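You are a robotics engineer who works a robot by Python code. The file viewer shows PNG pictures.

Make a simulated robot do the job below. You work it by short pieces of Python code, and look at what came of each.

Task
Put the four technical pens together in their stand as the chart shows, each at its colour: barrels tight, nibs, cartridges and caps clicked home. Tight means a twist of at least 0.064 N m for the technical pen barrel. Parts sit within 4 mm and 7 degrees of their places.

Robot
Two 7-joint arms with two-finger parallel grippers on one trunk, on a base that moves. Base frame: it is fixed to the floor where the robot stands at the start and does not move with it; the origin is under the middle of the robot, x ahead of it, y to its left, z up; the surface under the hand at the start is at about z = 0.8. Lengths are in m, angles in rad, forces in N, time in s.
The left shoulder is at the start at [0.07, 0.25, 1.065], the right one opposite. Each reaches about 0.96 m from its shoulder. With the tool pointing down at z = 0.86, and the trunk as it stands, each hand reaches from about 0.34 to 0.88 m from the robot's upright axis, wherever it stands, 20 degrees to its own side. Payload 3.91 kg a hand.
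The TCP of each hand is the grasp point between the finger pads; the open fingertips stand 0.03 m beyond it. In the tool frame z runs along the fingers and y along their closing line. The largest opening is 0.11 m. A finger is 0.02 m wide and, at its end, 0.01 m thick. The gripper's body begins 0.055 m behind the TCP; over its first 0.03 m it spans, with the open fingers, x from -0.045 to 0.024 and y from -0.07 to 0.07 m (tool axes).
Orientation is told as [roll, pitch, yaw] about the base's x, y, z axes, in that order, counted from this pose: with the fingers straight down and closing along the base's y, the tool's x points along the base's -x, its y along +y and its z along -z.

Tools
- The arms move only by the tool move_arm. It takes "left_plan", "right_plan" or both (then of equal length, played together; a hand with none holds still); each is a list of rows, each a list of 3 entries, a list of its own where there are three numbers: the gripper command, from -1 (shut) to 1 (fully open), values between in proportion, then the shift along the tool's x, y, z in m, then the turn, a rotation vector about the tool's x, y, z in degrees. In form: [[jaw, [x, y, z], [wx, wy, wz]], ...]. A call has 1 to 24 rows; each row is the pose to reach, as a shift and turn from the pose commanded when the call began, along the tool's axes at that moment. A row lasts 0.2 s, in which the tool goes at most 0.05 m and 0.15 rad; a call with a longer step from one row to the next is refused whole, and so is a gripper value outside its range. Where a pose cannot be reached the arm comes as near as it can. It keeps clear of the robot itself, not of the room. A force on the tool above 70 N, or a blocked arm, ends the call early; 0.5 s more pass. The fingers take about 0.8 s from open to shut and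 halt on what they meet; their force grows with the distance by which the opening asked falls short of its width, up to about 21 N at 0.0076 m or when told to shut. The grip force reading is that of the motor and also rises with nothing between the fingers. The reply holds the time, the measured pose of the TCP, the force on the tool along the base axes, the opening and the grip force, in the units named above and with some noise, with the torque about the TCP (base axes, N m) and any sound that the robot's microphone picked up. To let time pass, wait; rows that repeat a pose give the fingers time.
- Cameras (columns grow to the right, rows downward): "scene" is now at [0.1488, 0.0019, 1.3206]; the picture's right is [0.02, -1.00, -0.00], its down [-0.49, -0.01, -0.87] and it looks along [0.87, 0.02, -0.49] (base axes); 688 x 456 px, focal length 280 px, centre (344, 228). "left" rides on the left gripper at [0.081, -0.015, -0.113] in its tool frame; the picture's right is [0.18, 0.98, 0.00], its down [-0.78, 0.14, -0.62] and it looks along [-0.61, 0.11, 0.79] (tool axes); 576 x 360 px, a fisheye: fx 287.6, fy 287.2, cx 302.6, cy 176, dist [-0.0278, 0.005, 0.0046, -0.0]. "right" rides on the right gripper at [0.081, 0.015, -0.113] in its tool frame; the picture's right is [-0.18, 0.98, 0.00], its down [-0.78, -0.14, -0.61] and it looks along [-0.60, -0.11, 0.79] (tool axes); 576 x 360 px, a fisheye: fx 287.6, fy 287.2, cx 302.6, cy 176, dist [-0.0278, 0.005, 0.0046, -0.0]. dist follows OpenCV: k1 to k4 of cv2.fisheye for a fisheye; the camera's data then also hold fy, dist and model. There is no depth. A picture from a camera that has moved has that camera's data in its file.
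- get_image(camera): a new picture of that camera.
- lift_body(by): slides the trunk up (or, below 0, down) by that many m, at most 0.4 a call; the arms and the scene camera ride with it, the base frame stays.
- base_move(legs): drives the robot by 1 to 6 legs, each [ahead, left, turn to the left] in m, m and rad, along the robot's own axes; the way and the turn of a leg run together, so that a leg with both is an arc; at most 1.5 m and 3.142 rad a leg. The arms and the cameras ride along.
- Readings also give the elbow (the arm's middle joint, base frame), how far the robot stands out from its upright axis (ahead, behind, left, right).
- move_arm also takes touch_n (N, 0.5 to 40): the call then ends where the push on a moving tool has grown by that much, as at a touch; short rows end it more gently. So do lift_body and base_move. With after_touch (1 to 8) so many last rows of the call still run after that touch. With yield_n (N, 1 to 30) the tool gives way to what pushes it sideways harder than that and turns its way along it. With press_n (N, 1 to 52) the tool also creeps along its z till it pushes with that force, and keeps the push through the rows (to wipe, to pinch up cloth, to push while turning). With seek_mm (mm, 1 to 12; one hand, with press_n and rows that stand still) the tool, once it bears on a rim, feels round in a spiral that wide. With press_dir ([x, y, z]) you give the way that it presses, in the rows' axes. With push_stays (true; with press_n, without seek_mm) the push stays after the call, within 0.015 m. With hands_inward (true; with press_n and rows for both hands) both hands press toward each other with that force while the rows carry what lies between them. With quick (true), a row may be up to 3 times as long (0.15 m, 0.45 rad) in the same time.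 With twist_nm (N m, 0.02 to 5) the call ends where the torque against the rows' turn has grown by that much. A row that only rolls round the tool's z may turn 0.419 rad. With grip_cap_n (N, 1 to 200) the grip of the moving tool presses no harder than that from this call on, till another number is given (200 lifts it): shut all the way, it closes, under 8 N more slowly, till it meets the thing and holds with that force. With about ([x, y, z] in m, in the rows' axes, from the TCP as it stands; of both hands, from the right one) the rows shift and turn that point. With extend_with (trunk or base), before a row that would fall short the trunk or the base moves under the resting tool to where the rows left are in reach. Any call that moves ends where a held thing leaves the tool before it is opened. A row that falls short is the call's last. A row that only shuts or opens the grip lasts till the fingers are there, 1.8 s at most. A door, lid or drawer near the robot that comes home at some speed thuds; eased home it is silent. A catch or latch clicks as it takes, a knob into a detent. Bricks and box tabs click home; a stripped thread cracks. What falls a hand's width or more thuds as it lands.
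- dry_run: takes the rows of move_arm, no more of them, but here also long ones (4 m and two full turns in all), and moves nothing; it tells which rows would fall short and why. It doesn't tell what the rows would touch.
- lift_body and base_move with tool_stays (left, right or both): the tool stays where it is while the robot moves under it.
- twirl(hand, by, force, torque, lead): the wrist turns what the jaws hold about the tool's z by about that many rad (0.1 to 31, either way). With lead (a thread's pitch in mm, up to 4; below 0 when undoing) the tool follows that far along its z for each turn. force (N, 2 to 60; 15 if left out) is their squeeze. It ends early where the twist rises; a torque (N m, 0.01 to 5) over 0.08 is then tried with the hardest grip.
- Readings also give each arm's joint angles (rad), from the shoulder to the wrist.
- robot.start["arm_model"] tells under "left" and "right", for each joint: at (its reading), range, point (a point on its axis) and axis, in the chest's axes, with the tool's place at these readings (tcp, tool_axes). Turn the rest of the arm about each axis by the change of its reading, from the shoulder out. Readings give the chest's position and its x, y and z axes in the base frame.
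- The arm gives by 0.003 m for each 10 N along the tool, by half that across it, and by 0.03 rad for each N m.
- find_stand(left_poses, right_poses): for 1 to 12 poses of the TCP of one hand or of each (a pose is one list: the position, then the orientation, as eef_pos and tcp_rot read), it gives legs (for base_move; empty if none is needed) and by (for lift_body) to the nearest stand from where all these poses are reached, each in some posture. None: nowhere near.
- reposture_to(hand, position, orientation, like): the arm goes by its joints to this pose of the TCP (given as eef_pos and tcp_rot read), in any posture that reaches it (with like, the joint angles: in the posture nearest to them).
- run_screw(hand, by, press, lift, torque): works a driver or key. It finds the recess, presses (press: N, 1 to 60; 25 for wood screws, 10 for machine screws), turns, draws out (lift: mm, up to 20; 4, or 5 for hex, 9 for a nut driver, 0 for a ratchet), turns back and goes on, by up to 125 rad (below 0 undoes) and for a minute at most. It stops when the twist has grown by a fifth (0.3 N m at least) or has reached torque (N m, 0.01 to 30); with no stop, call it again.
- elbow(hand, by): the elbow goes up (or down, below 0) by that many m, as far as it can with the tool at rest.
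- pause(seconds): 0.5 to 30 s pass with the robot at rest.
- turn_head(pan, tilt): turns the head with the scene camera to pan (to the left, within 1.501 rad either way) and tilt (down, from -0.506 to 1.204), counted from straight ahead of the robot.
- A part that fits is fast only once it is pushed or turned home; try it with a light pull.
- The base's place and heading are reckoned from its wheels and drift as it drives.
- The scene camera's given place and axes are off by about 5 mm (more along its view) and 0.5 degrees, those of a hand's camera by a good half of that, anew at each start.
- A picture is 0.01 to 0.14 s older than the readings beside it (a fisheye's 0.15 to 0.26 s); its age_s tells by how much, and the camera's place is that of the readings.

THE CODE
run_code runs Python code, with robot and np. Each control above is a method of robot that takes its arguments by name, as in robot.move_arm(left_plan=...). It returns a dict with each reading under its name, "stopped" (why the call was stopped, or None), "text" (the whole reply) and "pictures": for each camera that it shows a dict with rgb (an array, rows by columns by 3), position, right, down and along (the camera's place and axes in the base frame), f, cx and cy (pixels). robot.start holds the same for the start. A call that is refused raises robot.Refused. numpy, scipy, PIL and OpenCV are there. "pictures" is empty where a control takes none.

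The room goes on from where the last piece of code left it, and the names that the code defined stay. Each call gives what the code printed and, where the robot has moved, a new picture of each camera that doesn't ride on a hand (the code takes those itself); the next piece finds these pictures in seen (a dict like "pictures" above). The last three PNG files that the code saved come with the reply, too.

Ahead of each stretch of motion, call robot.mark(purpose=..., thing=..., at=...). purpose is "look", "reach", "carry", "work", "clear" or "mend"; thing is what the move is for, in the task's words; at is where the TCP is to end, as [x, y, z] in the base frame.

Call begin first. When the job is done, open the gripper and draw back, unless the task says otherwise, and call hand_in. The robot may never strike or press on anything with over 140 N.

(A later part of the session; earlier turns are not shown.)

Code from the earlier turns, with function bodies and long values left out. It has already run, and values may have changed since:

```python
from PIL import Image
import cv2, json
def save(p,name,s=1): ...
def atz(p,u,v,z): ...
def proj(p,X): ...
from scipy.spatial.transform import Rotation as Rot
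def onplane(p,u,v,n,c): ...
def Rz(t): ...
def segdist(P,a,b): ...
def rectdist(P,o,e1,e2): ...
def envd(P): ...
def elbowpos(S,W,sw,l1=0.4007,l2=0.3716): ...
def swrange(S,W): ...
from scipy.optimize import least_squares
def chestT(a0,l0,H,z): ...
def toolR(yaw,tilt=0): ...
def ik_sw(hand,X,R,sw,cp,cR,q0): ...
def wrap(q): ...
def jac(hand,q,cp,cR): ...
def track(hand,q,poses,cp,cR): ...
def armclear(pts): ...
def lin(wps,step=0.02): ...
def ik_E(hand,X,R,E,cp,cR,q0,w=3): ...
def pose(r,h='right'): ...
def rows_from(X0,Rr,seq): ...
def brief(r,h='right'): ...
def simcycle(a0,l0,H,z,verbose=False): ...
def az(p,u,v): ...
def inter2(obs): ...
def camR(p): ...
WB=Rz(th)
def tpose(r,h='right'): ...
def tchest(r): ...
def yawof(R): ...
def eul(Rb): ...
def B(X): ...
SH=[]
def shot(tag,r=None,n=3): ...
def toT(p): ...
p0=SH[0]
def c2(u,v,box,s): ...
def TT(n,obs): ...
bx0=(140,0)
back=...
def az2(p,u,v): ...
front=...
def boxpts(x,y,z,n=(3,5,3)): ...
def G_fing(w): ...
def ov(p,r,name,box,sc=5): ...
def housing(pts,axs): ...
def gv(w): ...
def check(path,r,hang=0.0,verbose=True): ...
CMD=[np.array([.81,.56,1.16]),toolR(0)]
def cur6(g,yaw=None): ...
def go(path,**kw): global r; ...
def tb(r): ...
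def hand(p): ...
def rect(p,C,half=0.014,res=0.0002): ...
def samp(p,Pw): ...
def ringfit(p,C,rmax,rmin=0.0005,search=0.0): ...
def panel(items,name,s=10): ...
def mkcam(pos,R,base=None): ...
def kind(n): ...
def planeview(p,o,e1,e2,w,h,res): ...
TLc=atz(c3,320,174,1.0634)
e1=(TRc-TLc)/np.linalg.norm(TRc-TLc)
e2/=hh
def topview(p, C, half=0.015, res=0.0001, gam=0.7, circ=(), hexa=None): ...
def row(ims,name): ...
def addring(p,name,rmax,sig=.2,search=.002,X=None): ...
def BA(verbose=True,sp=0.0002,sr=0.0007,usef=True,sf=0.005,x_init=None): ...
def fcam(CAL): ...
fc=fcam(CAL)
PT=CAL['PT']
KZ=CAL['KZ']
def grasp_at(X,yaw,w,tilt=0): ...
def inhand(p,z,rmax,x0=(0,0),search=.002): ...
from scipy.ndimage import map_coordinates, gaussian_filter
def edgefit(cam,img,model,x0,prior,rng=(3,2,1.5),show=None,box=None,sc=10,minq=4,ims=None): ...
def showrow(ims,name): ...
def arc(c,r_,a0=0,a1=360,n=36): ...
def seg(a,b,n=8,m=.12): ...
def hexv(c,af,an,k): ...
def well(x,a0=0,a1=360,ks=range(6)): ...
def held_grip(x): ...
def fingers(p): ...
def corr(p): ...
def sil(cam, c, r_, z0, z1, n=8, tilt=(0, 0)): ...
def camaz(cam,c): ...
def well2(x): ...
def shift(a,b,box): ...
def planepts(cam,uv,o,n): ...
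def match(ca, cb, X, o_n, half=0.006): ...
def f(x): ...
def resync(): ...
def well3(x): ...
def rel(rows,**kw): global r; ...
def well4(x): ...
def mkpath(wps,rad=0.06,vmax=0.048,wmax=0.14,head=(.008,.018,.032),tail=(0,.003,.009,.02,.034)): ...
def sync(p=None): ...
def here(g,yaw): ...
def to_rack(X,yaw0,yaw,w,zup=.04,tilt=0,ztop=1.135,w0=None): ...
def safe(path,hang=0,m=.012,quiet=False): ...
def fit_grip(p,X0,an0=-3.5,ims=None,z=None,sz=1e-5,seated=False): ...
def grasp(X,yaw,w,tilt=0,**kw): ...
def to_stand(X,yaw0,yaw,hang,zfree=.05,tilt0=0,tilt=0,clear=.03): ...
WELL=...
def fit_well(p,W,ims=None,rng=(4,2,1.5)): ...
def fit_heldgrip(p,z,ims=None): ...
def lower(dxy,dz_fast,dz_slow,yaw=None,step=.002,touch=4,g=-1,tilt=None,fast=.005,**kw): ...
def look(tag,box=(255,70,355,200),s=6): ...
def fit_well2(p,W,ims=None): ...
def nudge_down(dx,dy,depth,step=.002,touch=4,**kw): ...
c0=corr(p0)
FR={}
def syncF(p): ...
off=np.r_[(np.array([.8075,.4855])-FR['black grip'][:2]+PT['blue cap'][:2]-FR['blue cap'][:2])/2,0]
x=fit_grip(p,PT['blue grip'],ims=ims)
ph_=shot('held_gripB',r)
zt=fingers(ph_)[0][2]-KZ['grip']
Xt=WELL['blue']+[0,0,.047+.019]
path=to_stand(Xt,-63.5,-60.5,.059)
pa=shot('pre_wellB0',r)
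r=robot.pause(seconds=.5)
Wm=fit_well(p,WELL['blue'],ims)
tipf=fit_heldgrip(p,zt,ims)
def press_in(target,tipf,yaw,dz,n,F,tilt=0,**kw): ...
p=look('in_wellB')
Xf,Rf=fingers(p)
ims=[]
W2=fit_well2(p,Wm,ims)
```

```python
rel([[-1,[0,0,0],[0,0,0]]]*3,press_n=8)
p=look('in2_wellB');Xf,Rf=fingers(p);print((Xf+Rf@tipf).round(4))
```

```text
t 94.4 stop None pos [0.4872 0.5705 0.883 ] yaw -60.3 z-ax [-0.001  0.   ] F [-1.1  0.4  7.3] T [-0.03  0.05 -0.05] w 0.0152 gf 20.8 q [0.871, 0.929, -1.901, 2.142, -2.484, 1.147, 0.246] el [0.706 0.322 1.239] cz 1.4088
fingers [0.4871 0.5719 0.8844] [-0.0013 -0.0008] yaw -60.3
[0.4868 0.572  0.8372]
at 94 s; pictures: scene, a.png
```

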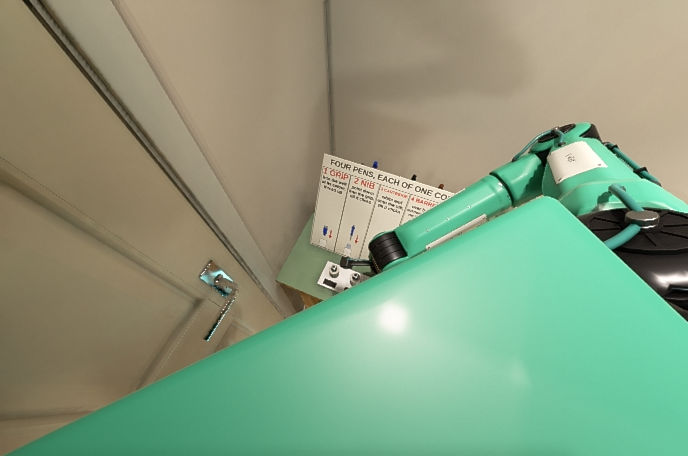

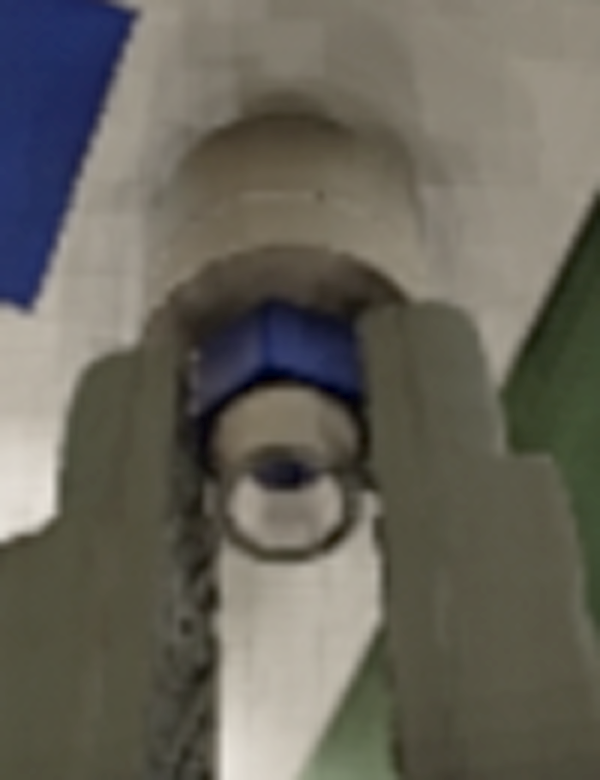

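```python
mkpath.__defaults__=(0.06,0.048,0.14,(.008,.018,.032),(0,0,.004,.013,.028))
WELL['blue']=np.array([.4872,.5721,.848]);WELL['red']=np.array([.4867,.5063,.848])
syncF(p)
path=to_rack([*PT['red grip'][:2],.891],-60.3,-63.5,.032)
robot.mark(purpose="reach",thing="red grip",at=B([*PT['red grip'][:2],.865]))
go(safe(path))
p=shot('pre_gripR',r);save(p,'right.png',2);Xf,Rf=fingers(p);print(Xf.round(4),Rf[:2,2].round(4))
ims=[];x=fit_grip(p,PT['red grip'],ims=ims);showrow(ims,'a.png');print(Rf.T@(x[:3]-Xf))
```

```text
21 rows {'body': (0.045, 'chart'), 'cam': (0.061, 'chart'), 'wrist': (0.059, 'chart'), 'tip': (0.033, 'chart'), 'arm': (0.058, 'chart')} err 0.0002 qend [ 1.07  1.06 -1.76  1.46 -1.78  0.93 -0.71] el [0.722 0.296 1.305] dq/row 0.13
t 99.6 stop None pos [0.8105 0.5745 0.8899] yaw -63.4 z-ax [-0.001  0.005] F [0.4 1.1 0.6] T [ 0.01 -0.    0.01] w 0.0325 gf 0.1 q [1.056, 1.08, -1.742, 1.487, -1.799, 0.929, -0.696] el [0.723 0.29  1.306] cz 1.4078
[0.8122 0.5755 0.8898] [0.0001 0.0039]
grip [ 0.8125  0.577   0.8524 -0.0513  0.0044  0.0065] angle -2.9 err 0.29 99
[0.00106779 0.00078664 0.03735235]
at 100 s; pictures: scene, right.png, a.png
```

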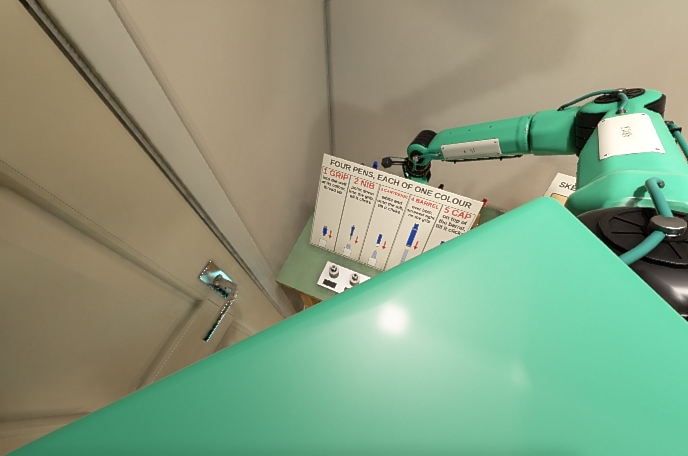

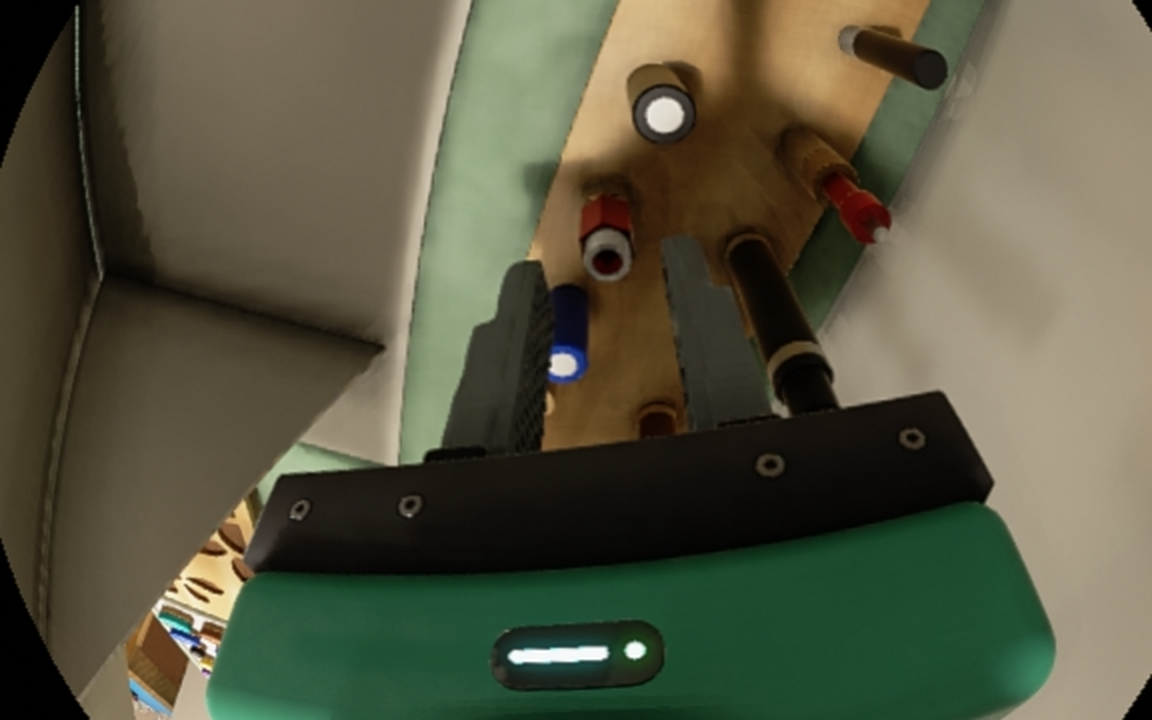

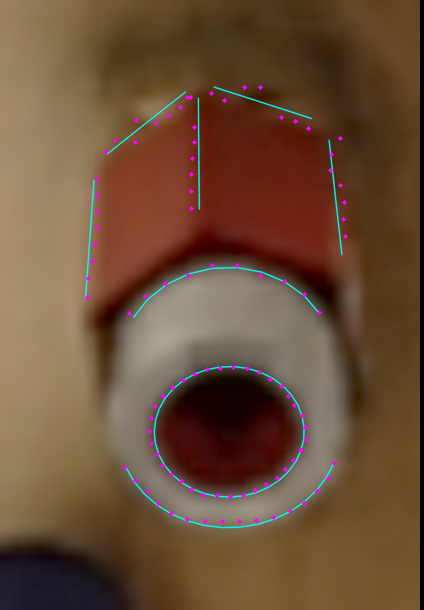

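```python
sync(p)
grasp([x[0],x[1],x[2]+.0135],-63.5,.032)
assert .0135<r['right_gripper_width']<.017
ph_=shot('held_gripR',r);zt=fingers(ph_)[0][2]-KZ['grip'];print('zt',zt,fingers(ph_)[0].round(4),fingers(ph_)[1][:2,2].round(4))
Xt=WELL['red']+[0,0,.047+.019]
path=to_stand(Xt,-63.5,-60.5,.059)
robot.mark(purpose="carry",thing="red grip",at=B(WELL['red']+[0,0,.035]))
go(safe(path,.059))
p=shot('pre_wellR',r);Xf,Rf=fingers(p);print(Xf.round(4),Rf[:2,2].round(4),Xt)
ims=[];Wm=fit_well(p,WELL['red'],ims);print((Rf.T@(Wm-Xf)).round(4));tipf=fit_heldgrip(p,zt,ims);showrow(ims,'a.png');save(p,'right.png',2)
fit_grip(p,[*WELL['blue'][:2],.87],an0=0,z=.87,seated=True)
```

```text
t 101.2 stop None pos [0.8122 0.5769 0.8676] yaw -63.9 z-ax [-0.002 -0.003] F [0.5 0.7 0.3] T [-0.03 -0.01 -0.02] w 0.0151 gf 20.5 q [1.025, 1.037, -1.744, 1.422, -1.799, 0.902, -0.7] el [0.721 0.303 1.292] cz 1.4078
zt 0.014281712408751202 [0.8143 0.5785 0.8667] [ 0.0012 -0.0027]
21 rows {'body': (0.046, 'chart'), 'cam': (0.061, 'chart'), 'wrist': (0.058, 'chart'), 'tip': (0.039, 'chart'), 'arm': (0.049, 'chart')} err 0.0002 qend [ 0.87  1.1  -1.95  2.29 -2.56  1.14  0.24] el [0.705 0.26  1.275] dq/row 0.17
t 105.5 stop None pos [0.4848 0.5066 0.9144] yaw -60.7 z-ax [0.001 0.   ] F [ 0.1  0.4 -0.1] T [ 0.02  0.01 -0.02] w 0.015 gf 21.2 q [0.871, 1.101, -1.963, 2.3, -2.578, 1.138, 0.265] el [0.704 0.261 1.276] cz 1.4093
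[0.4868 0.5074 0.9159] [ 0.0024 -0.0006] [0.4867 0.5063 0.914 ]
well [0.4867 0.5061 0.848  0.8122 0.015 ] err 0.27 68
[-0.0009 -0.0008  0.0679]
held [0.0014 0.0004] err 0.12 14
grip [0.4876 0.5729 0.87   0.3047 0.0043 0.0064] angle 17.5 err 0.20 78
at 106 s; pictures: scene, a.png, right.png
```

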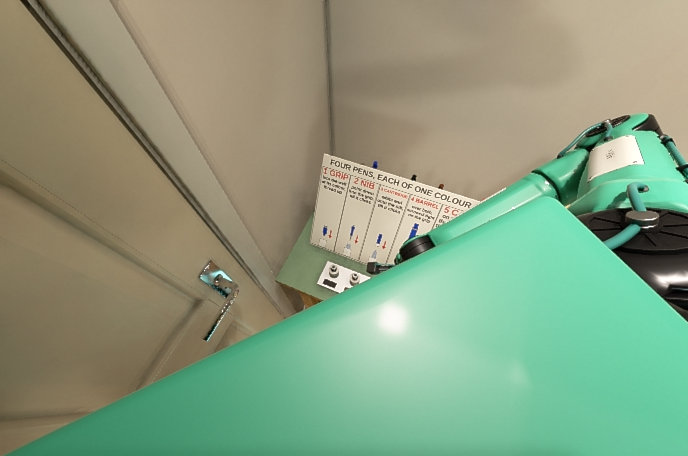

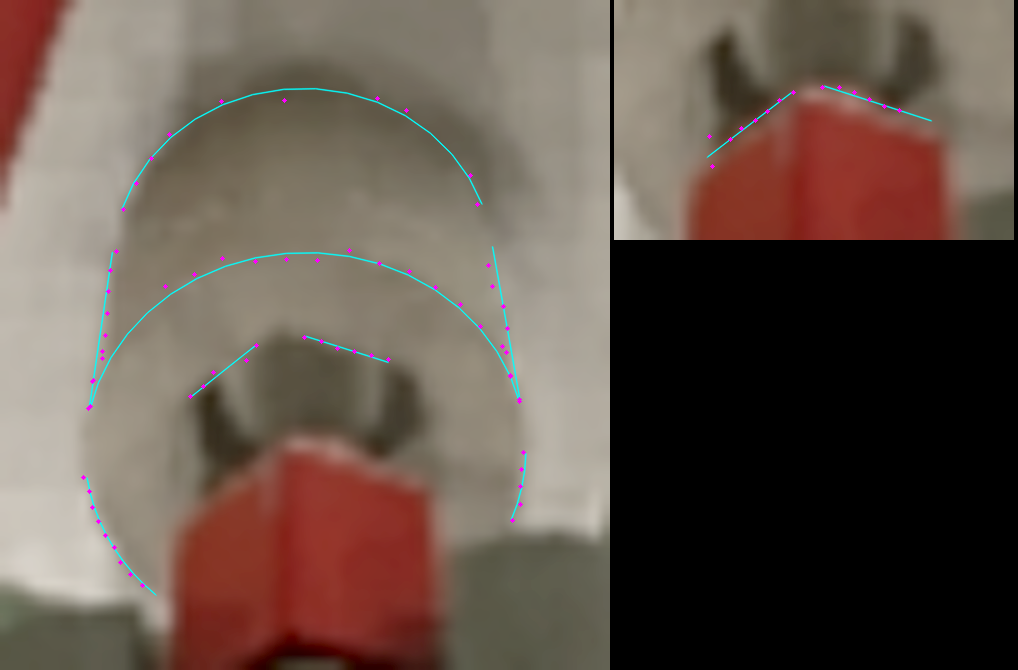

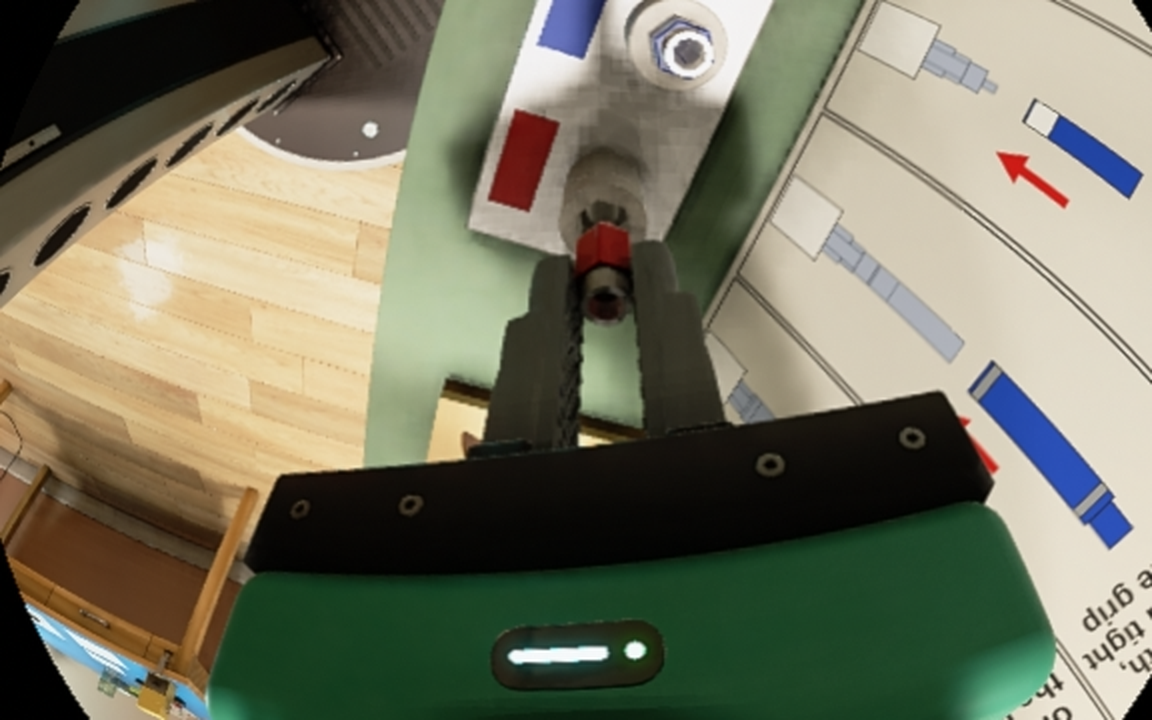

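```python
tipf[:2]=[.001,.0001];WELL['red']=Wm.copy();pchart=p
sync(p)
robot.mark(purpose="work",thing="red grip into its well",at=B(WELL['red']+[0,0,.035]))
press_in(Wm,tipf,-60.5,.010,13,8)
p=look('in_wellR');Xf,Rf=fingers(p);print((Xf+Rf@tipf).round(4))
im=planeview(corr(pchart),TLc+e2*.09+e1*.17,e1,e2,.18,.22,.0002);Image.fromarray(im).save('b.png')
```

```text
t 108.3 stop None pos [0.4838 0.5051 0.8963] yaw -60.6 z-ax [ 0.002 -0.001] F [ 0.8 -0.8  8.4] T [-0.14 -0.04 -0.02] w 0.015 gf 21.7 q [0.84, 1.082, -1.965, 2.257, -2.604, 1.114, 0.269] el [0.706 0.265 1.267] cz 1.4093
fingers [0.4857 0.5051 0.8956] [ 0.0037 -0.0007] yaw -60.7
[0.4855 0.506  0.8484]
at 108 s; pictures: scene, a.png, b.png
```

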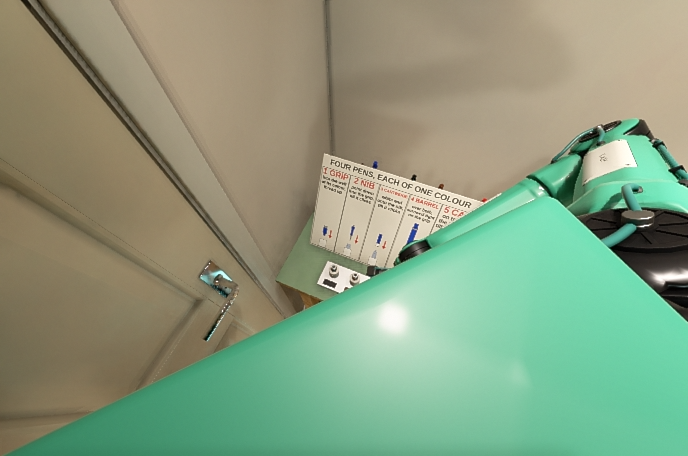

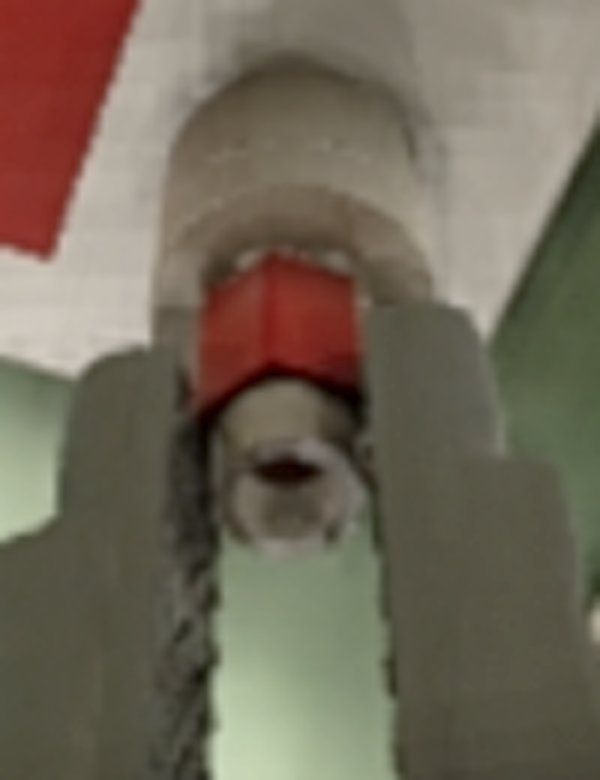

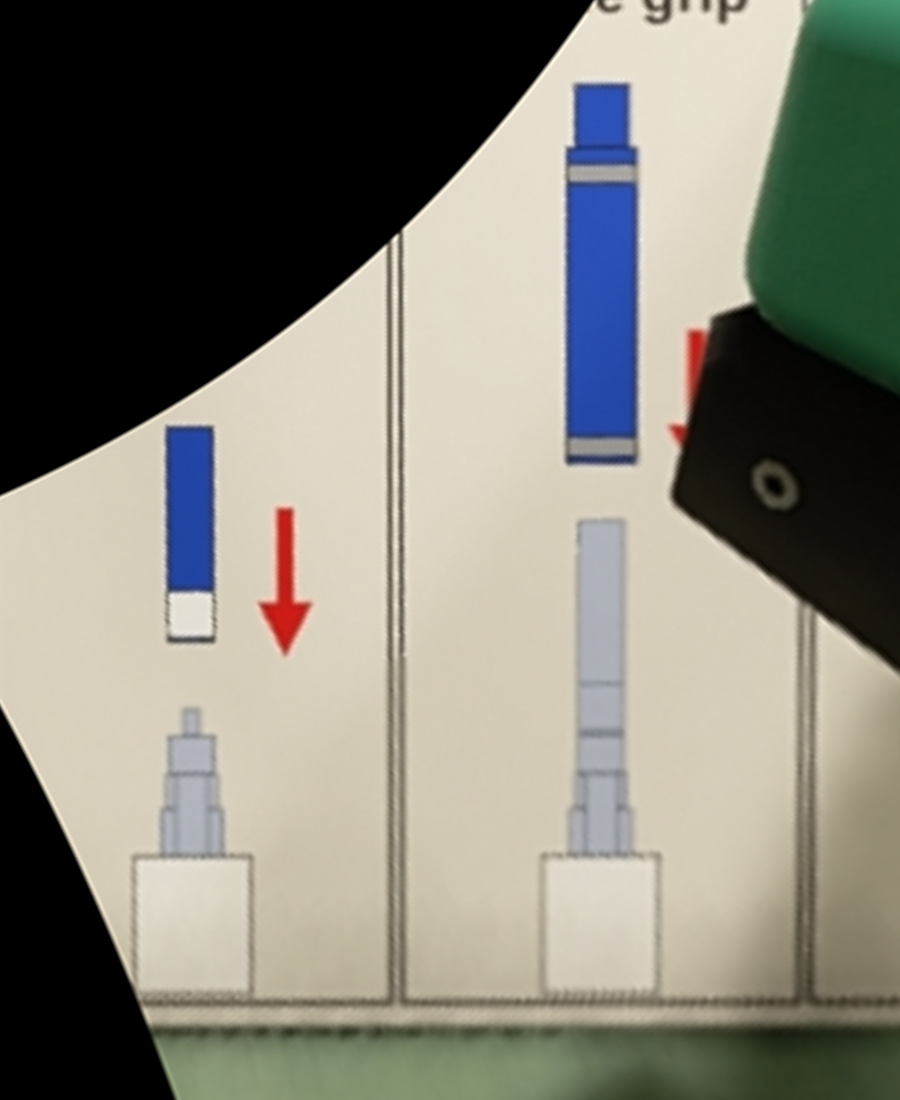

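```python
ims=[];W2=fit_well2(p,Wm,ims);d=Rf.T@(W2-Xf)-tipf;print('well - tip in fingers',d.round(4))
rel([[-1,[float(d[0]),float(d[1]),0],[0,0,0]]]*2,press_n=8,seek_mm=3)
p=look('in2_wellR');Xf,Rf=fingers(p);print((Xf+Rf@tipf).round(4))
```

```text
well [0.486  0.5068 0.848  0.8119 0.0148] err 0.28 50
well - tip in fingers [0.0004 0.0008 0.0004]
t 111.8 stop stopped in row 2 (right hand): it sank and bears again, or is held from two sides; the commanded pose is now the measured one pos [0.4832 0.5058 0.8839] yaw -60.8 z-ax [-0.008  0.027] F [ 0.7  0.4 -0.8] T [ 0.04 -0.01 -0.01] w 0.015 gf 20.8 q [0.812, 1.082, -1.958, 2.229, -2.635, 1.063, 0.271] el [0.699 0.264 1.264] cz 1.4091
   >> the right tool went since the first touch: [0.0005, 0.0003, -0.0118]
   >> stopped in row 2 (right hand): it sank and bears again, or is held from two sides; the commanded pose is now the measured one
fingers [0.4863 0.506  0.8853] [-0.0056  0.0273] yaw -60.8
[0.4857 0.5082 0.8381]
at 112 s; pictures: scene, a.png
```

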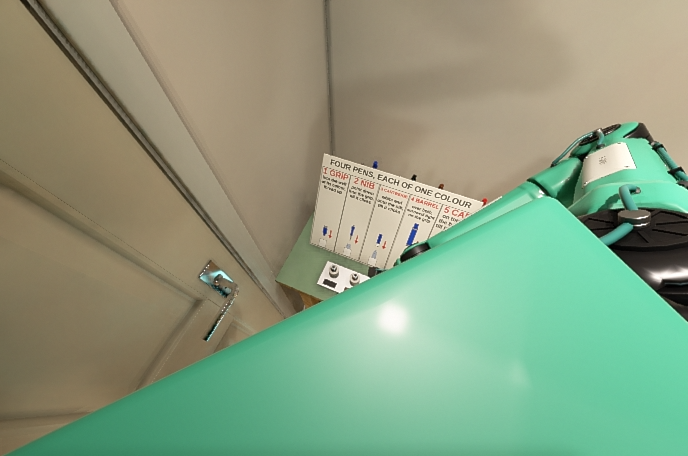

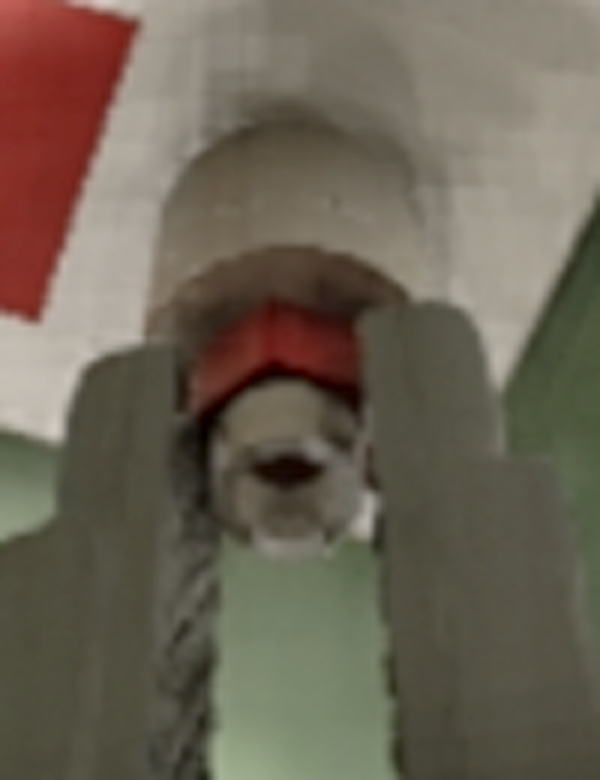

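```python
pend=p
def frame(ax,cam,c):
    ax=np.array(ax,float);ax/=np.linalg.norm(ax);u=cam['position']-c;u=u-ax*(u@ax);D=np.linalg.norm(u);u/=D;return ax,u,np.cross(ax,u),D
def circ(cam,c,ax,s_,r_,a0=0,a1=360,n=24):
    """circle s_ along ax from c; angles counted from the side that faces the camera"""
    ax,u,v,D=frame(ax,cam,np.array(c));t=np.radians(np.linspace(a0,a1,n))[:,None]
    return (np.array(c)+ax*s_+r_*(np.cos(t)*u+np.sin(t)*v),0)
def sides(cam,c,ax,s0,s1,r_,n=8):
    ax,u,v,D=frame(ax,cam,np.array(c));b=np.arccos(r_/D)
    return [(np.array(c)+r_*(np.cos(b)*u+sg*np.sin(b)*v)+np.linspace(s0,s1,n)[:,None]*ax,0) for sg in(-1,1)]
from scipy.ndimage import spline_filter
def mfit(views,model,x0,prior,rng=(3,2,1.5),show=None,sc=8,minq=3,verbose=True,tag=''):
    """views: cameras with rgb; model(x,cam,i)"""
    SP=[[spline_filter(v['rgb'][...,c].astype(float)) for c in range(3)] for v in views];x=np.array(x0,float);x0=x.copy();prior=np.array(prior,float)
    def pr(x): return [[proj(v,m[0]) for m in model(x,v,i)] for i,v in enumerate(views)]
    flat=lambda U:np.vstack([u for Uv in U for u in Uv])
    for R_ in rng:
        Ns=[];Ts=[];Ws=[];Vs=[]
        for i,(Uv,sp) in enumerate(zip(pr(x),SP)):
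            for u in Uv:
                t=np.gradient(u,axis=0);t/=np.linalg.norm(t,axis=1)[:,None]+1e-12;n=np.stack([t[:,1],-t[:,0]],1)
                d=np.arange(-R_-.5,R_+.51,.1);Pp=u[:,None]+d[None,:,None]*n[:,None]
                v=np.stack([np.mean([map_coordinates(sp[c],[Pp[...,1]+k*t[:,None,1],Pp[...,0]+k*t[:,None,0]],prefilter=False,mode='nearest') for k in(-.6,0,.6)],0) for c in range(3)],-1)
                gr=v[:,10:]-v[:,:-10];dd=d[5:-5];mag=np.linalg.norm(gr,axis=-1)
                j=mag.argmax(1);q=mag.max(1);ok=(j>0)&(j<len(dd)-1)&(q>minq)
                Ns.append(n);Ts.append(u+dd[j][:,None]*n);Ws.append(ok*np.minimum(1,q/20));Vs.append(np.full(len(u),i))
        N=np.vstack(Ns);Tg=np.vstack(Ts);Wt=np.concatenate(Ws);Vi=np.concatenate(Vs)
        def f(y):
            y=y*1e-3;e=((flat(pr(y))-Tg)*N).sum(1)*Wt/.3
            return np.r_[np.sign(e)*1.5*np.sqrt(np.log1p((e/1.5)**2)),(y-x0)/prior]
        o=least_squares(f,x*1e3);x=o.x*1e-3
    sd=np.sqrt(np.diag(np.linalg.pinv(o.jac.T@o.jac)))*1e-3
    e=((flat(pr(x))-Tg)*N).sum(1)[Wt>0]
    if show is not None:
        for i,(Uv,v) in enumerate(zip(pr(x),views)):
            a_=np.vstack(Uv);box=np.array([max(0,int(a_[:,0].min()-10)),max(0,int(a_[:,1].min()-10)),int(a_[:,0].max()+11),int(a_[:,1].max()+11)])
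            im=cv2.resize(v['rgb'][box[1]:box[3],box[0]:box[2]],None,fx=sc,fy=sc,interpolation=cv2.INTER_CUBIC);im=(255*(im/255.)**.65).astype(np.uint8)
            for u in Uv: cv2.polylines(im,[(((u-box[:2]+.5)*sc-.5)*16).astype(np.int32)],False,(0,255,255),1,cv2.LINE_AA,4)
            for t_ in Tg[(Vi==i)&(Wt>0)]: cv2.circle(im,tuple(int(k) for k in(t_-box[:2]+.5)*sc-.5),1,(255,0,255),-1)
            show.append(im)
    if verbose: print(tag,(x*1e3).round(2),'+-',(sd*1e3).round(2),'err %.2f'%np.median(np.abs(e)),len(e))
    return x
S={p_['tag']:p_ for p_ in SH}
NIB=dict(rc=.0058,hc=.010,rb=.004,hb=.040,rs=.0023,hs=.007)
def nib_rack(x,cam,i):
    c=x[:3];ax=[x[3],x[4],1];rc,hc,rb,rs,hs=x[5:10]
    return [circ(cam,c,ax,0,rc,-140,140,24),circ(cam,c,ax,-hc,rc,-70,70,12),circ(cam,c,ax,hs,rs,0,360,12)]+sides(cam,c,ax,-.001,-hc+.001,rc,5)+sides(cam,c,ax,-hc-.005,-hc-.019,rb,8)
ims=[];NX={}
for k,tags in dict(black=['pre2_gripK','held_gripK','pre_gripK'],blue=['pre_gripN'],brown=['pre_gripB','held_gripB'],red=['pre_gripR','held_gripR']).items():
    X=PT[k+' nib'];NX[k]=mfit([corr(S[t]) for t in tags[:2]],nib_rack,[X[0],X[1],.8713,0,0,.0058,.010,.004,.0023,.007],[.003,.003,.0003,.03,.03,.0004,.001,.0004,.0003,.001],rng=(5,3,2,1.5),show=ims,sc=6,tag=k)
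showrow(ims[:4],'a.png');showrow(ims[4:],'b.png')
```

```text
black [867.89 529.25 871.15   6.59   2.46   5.86   9.27   3.48   2.29   6.05] +- [ 0.23  0.1   0.28 17.35  7.61  0.04  0.24  0.05  0.06  0.2 ] err 0.29 115
blue [860.06 391.28 871.32 -26.03  10.68   5.89   9.6    4.44   1.06   6.69] +- [ 0.22  0.1   0.3  17.13  7.92  0.04  0.35  0.08  0.08  0.23] err 0.18 66
brown [879.67 757.38 871.18 -29.98 -19.36   5.92  10.13   4.23   2.08   6.13] +- [ 0.24  0.11  0.29 15.91  8.04  0.04  0.27  0.06  0.07  0.19] err 0.36 113
red [872.75 619.79 871.14  16.34   7.54   5.97   9.89   4.55   2.28   6.07] +- [ 0.2   0.09  0.28 16.5   6.85  0.04  0.27  0.06  0.07  0.2 ] err 0.33 104
at 112 s; pictures: a.png, b.png
```

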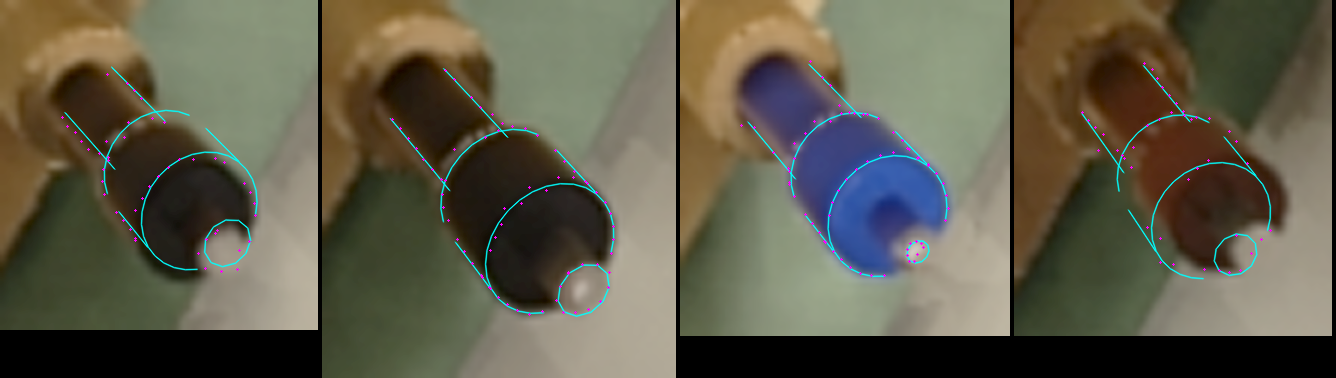

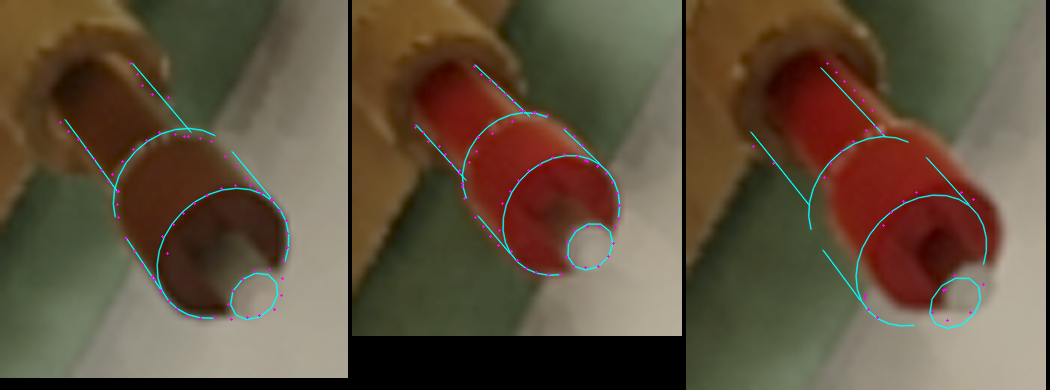

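```python
# mean offset between the eef reading and the camera-derived finger frame
D=[];DR=[]
for p_ in SH:
    if p_['r'] is None: continue
    Xf,Rf=fingers(p_);Xr,Rr=tpose(p_['r']);D.append(Rf.T@(Xr-Xf));DR.append(Rot.from_matrix(Rf.T@Rr).as_rotvec())
D=np.array(D);DR=np.array(DR);print((D.mean(0)*1e3).round(2),(D.std(0)*1e3).round(2),(DR.mean(0)*1e3).round(2),(DR.std(0)*1e3).round(2))
DM=D.mean(0);DRM=DR.mean(0)
def best(p):
    Xf,Rf=fingers(p);Xr,Rr=tpose(p['r']);Rr=Rr@Rot.from_rotvec(-DRM).as_matrix();Xr=Xr-Rf@DM
    return (Xf+Xr)/2,Rf@Rot.from_rotvec(.5*Rot.from_matrix(Rf.T@Rr).as_rotvec()).as_matrix()
def wcam(p):
    X,R=best(p);return mkcam(X+R@fc['position'],R@camR(fc),p)
def sync(p,k=1.0):
    X,R=best(p);F=WB.T@np.array(p['r']['right_wrist_force'])
    if np.linalg.norm(F)>2: X=X-F*[.00015,.00015,.0003]
    CMD[0]=CMD[0]+k*(X-CMD[0]);CMD[1]=CMD[1]@Rot.from_rotvec(k*Rot.from_matrix(CMD[1].T@R).as_rotvec()).as_matrix()
for k in NX: PT[k+' nib']=np.r_[NX[k][:2],.8715]
sync(pend)
ZN=.8715+.022   # TCP with the fingertips 8 mm down the collar
path=to_rack([*PT['black nib'][:2],ZN+.022],-60.8,0,.026,w0=.032)
robot.mark(purpose="reach",thing="black nib",at=B([*PT['black nib'][:2],ZN]))
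print(path.round(3));safe(path,m=0);
```

```text
[-0.21 -1.81  0.36] [0.73 0.87 0.74] [ 1.32  1.1  -0.54] [1.29 1.04 1.32]
[[  0.486   0.506   0.885 -60.8     0.     -0.418]
 [  0.486   0.506   0.896 -60.8     0.     -0.418]
 [  0.489   0.507   0.923 -60.28    0.     -0.421]
 [  0.511   0.508   0.964 -56.787   0.     -0.442]
 [  0.536   0.509   1.004 -52.797   0.     -0.466]
 [  0.561   0.51    1.043 -48.631   0.     -0.489]
 [  0.591   0.513   1.079 -43.444   0.     -0.509]
 [  0.626   0.517   1.11  -36.64    0.     -0.524]
 [  0.662   0.522   1.127 -28.832   0.     -0.527]
 [  0.701   0.526   1.135 -21.024   0.     -0.527]
 [  0.746   0.529   1.132 -13.357   0.     -0.527]
 [  0.791   0.529   1.119  -6.887   0.     -0.527]
 [  0.829   0.529   1.092  -2.099   0.     -0.527]
 [  0.851   0.529   1.051  -0.072   0.     -0.527]
 [  0.861   0.529   1.006   0.      0.     -0.527]
 [  0.867   0.529   0.959   0.      0.     -0.527]
 [  0.868   0.529   0.932   0.      0.     -0.527]
 [  0.868   0.529   0.919   0.      0.     -0.527]
 [  0.868   0.529   0.916   0.      0.     -0.527]
 [  0.868   0.529   0.916   0.      0.     -0.527]
 [  0.868   0.529   0.916   0.      0.     -0.527]]
21 rows {'body': (0.027, 'wall'), 'cam': (0.052, 'chart'), 'wrist': (0.024, 'wall'), 'tip': (0.035, 'chart'), 'arm': (0.051, 'wall')} err 0.0002 qend [ 1.14  1.14 -1.8   1.38 -1.65  0.93 -2.02] el [0.722 0.271 1.328] dq/row 0.25
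at 112 s; pictures: none, as the robot has not moved
```

```python
go(safe(path))
p=shot('pre_nibK',r);save(p,'right.png',2);Xf,Rf=fingers(p);print(Xf.round(4),Rf[:2,2].round(4),Rf.T@(tpose(r)[0]-Xf))
def fit_nib(p,X,ims=None):
    return mfit([wcam(p)],nib_rack,[X[0],X[1],.8715,0,0,.0059,.0098,.0041,.0023,.0063],[.003,.003,1e-5,.02,.03,.0001,.0003,.0002,.0001,.0003],rng=(6,3,2,1.5),show=ims,sc=10)
ims=[];x=fit_nib(p,PT['black nib'],ims);showrow(ims,'a.png')
```

```text
21 rows {'body': (0.027, 'wall'), 'cam': (0.052, 'chart'), 'wrist': (0.024, 'wall'), 'tip': (0.035, 'chart'), 'arm': (0.051, 'wall')} err 0.0002 qend [ 1.14  1.14 -1.8   1.38 -1.65  0.93 -2.02] el [0.722 0.271 1.328] dq/row 0.25
t 116.4 stop None pos [0.8673 0.5277 0.9143] yaw -0.0 z-ax [ 0.003 -0.003] F [-0.3  0.4 -0.5] T [-0.02 -0.01  0.  ] w 0.0263 gf 0.0 q [1.11, 1.154, -1.761, 1.4, -1.677, 0.939, -2.005] el [0.721 0.267 1.325] cz 1.4096
[0.8677 0.5277 0.9149] [ 0.0026 -0.0012] [ 0.00041699 -0.00004875  0.00060557]
 [866.73 529.46 871.5  -10.94 -11.93   5.93   9.45   4.19   2.09   6.49] +- [ 0.08  0.05  0.01 13.12  4.48  0.05  0.26  0.07  0.06  0.22] err 0.30 65
at 116 s; pictures: scene, right.png, a.png
```

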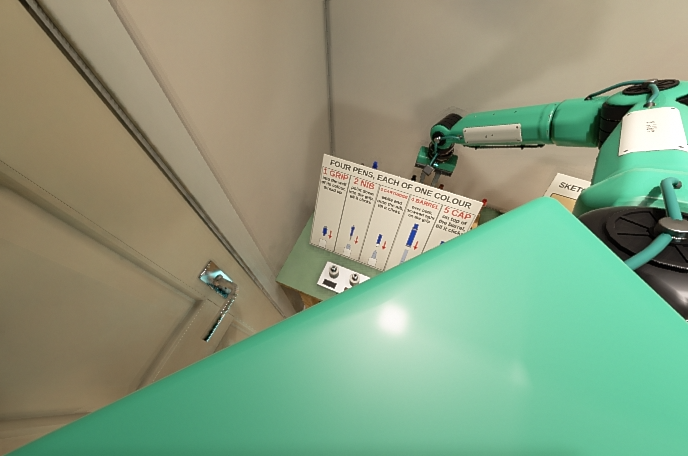

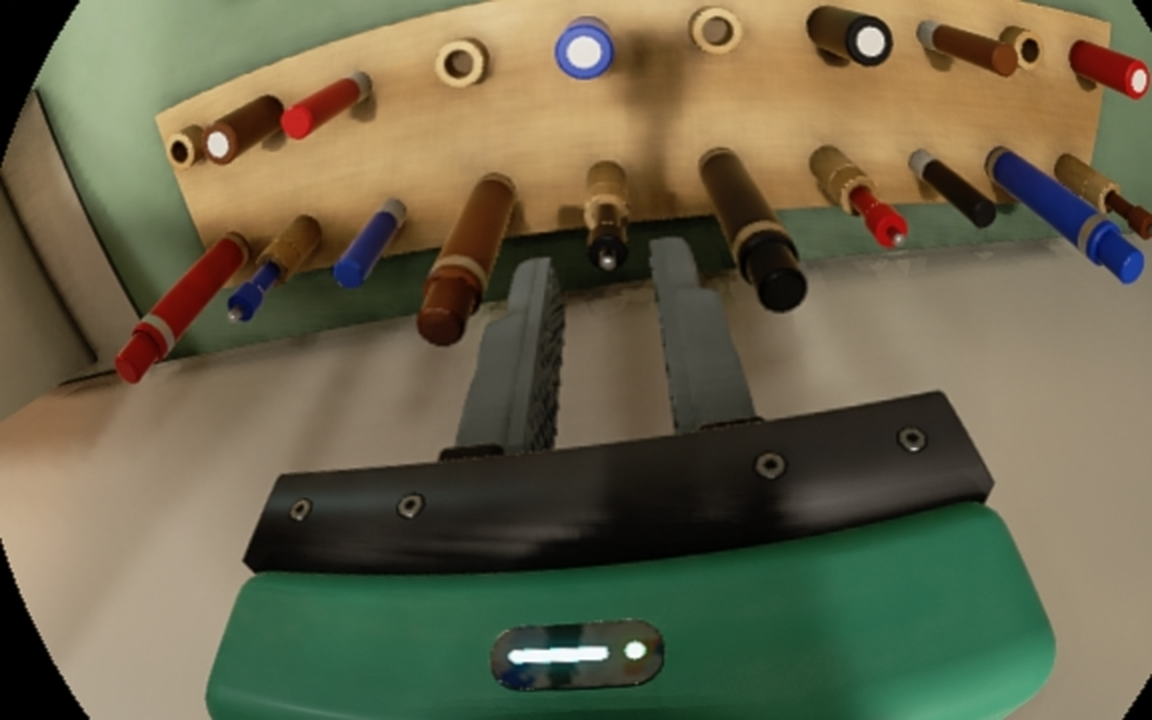

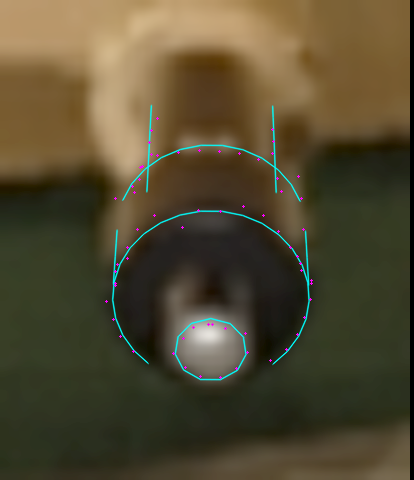

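```python
S={p_['tag']:p_ for p_ in SH}
RAD=dict(barrel=.0067,cart=.0059,cap=.0085,nib=.0059)
def topfit(p,name,ims=None):
    k=kind(name);c=corr(p);X=np.array(PT[name])
    if k=='cap':
        uv,Xf,cst=ringfit(c,X,.007,search=.003);return uv,Xf
    def m(x,cam,i):
        cc=[x[0],x[1],X[2]];L_={'barrel':.013,'cart':.03,'nib':.008}[k]
        out=[circ(cam,cc,[0,0,1],0,x[2],0,360,28)]+sides(cam,cc,[0,0,1],-.002,-L_,x[2],6)
        if k=='nib': out=[circ(cam,cc,[0,0,1],0,x[2],-130,130,24)]+out[1:]+[circ(cam,cc,[0,0,1],-.0097,x[2],-70,70,10)]
        return out
    x=mfit([c],m,[X[0],X[1],RAD[k]],[.003,.003,.0003],rng=(5,3,2,1.5),show=ims,sc=4,verbose=False)
    Xf=np.array([x[0],x[1],X[2]]);return proj(c,Xf)[0],Xf,x[2]
todo={'pre_nibK':['brown cap','blue cap','black cap','red cap','red cart','brown cart','blue cart','black cart','red barrel','brown barrel','black barrel','blue barrel','blue nib','red nib','black nib'],
 'pre_gripN':['brown cap','blue cart','blue nib'],'pre_gripR':['black cap','black cart','red nib'],'held_gripR':['black cap','black cart','red nib'],'pre_gripB':['red cap','brown nib'],'held_gripB':['red cap','brown nib'],'held_gripK':['black barrel','black nib'],'pre2_gripK':['black barrel','black nib']}
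NEW=[];ims=[]
for t,ns in todo.items():
    for n in ns:
        o=topfit(S[t],n,ims);NEW.append((S[t],n,o[0],.3));print(t,n,((o[1]-PT[n])*1e3).round(1)[:2],[round(v*1e3,2) for v in o[2:]])
showrow(ims[:8],'a.png');showrow(ims[8:16],'b.png');showrow(ims[16:],'c.png')
```

```text
pre_nibK brown cap [0.6 0.4] []
pre_nibK blue cap [-0.5  0.8] []
pre_nibK black cap [-0.8  0.7] []
pre_nibK red cap [-1.   0.5] []
pre_nibK red cart [-0.2  0.7] [np.float64(5.76)]
pre_nibK brown cart [-0.7 -1.4] [np.float64(5.8)]
pre_nibK blue cart [-0.6  1. ] [np.float64(6.0)]
pre_nibK black cart [-0.3 -0.3] [np.float64(5.67)]
pre_nibK red barrel [0.2 0.5] [np.float64(6.4)]
pre_nibK brown barrel [-0.3  0.7] [np.float64(6.78)]
pre_nibK black barrel [-1.5  0.3] [np.float64(6.82)]
pre_nibK blue barrel [0.  1.7] [np.float64(6.77)]
pre_nibK blue nib [-0.6 -0.1] [np.float64(5.59)]
pre_nibK red nib [-1.   0.5] [np.float64(5.74)]
pre_nibK black nib [-0.8 -0.7] [np.float64(5.94)]
pre_gripN brown cap [0.6 0.6] []
pre_gripN blue cart [-0.6  0. ] [np.float64(5.77)]
pre_gripN blue nib [-0.2  0.1] [np.float64(5.87)]
pre_gripR black cap [-0.  -0.5] []
pre_gripR black cart [0.  0.1] [np.float64(5.66)]
pre_gripR red nib [-0.3 -0. ] [np.float64(5.99)]
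held_gripR black cap [0.4 1.3] []
held_gripR black cart [0.5 1.9] [np.float64(5.73)]
held_gripR red nib [0.3 1.7] [np.float64(5.84)]
pre_gripB red cap [ 0.4 -0.6] []
pre_gripB brown nib [1.1 1.4] [np.float64(5.86)]
held_gripB red cap [-1.1 -1.9] []
held_gripB brown nib [-0.3  0.1] [np.float64(5.84)]
held_gripK black barrel [-0.6  1.2] [np.float64(6.74)]
held_gripK black nib [-0.2  0.1] [np.float64(5.8)]
pre2_gripK black barrel [-0.4  0.2] [np.float64(6.75)]
pre2_gripK black nib [ 0.2 -1.1] [np.float64(5.85)]
at 116 s; pictures: a.png, b.png, c.png
```

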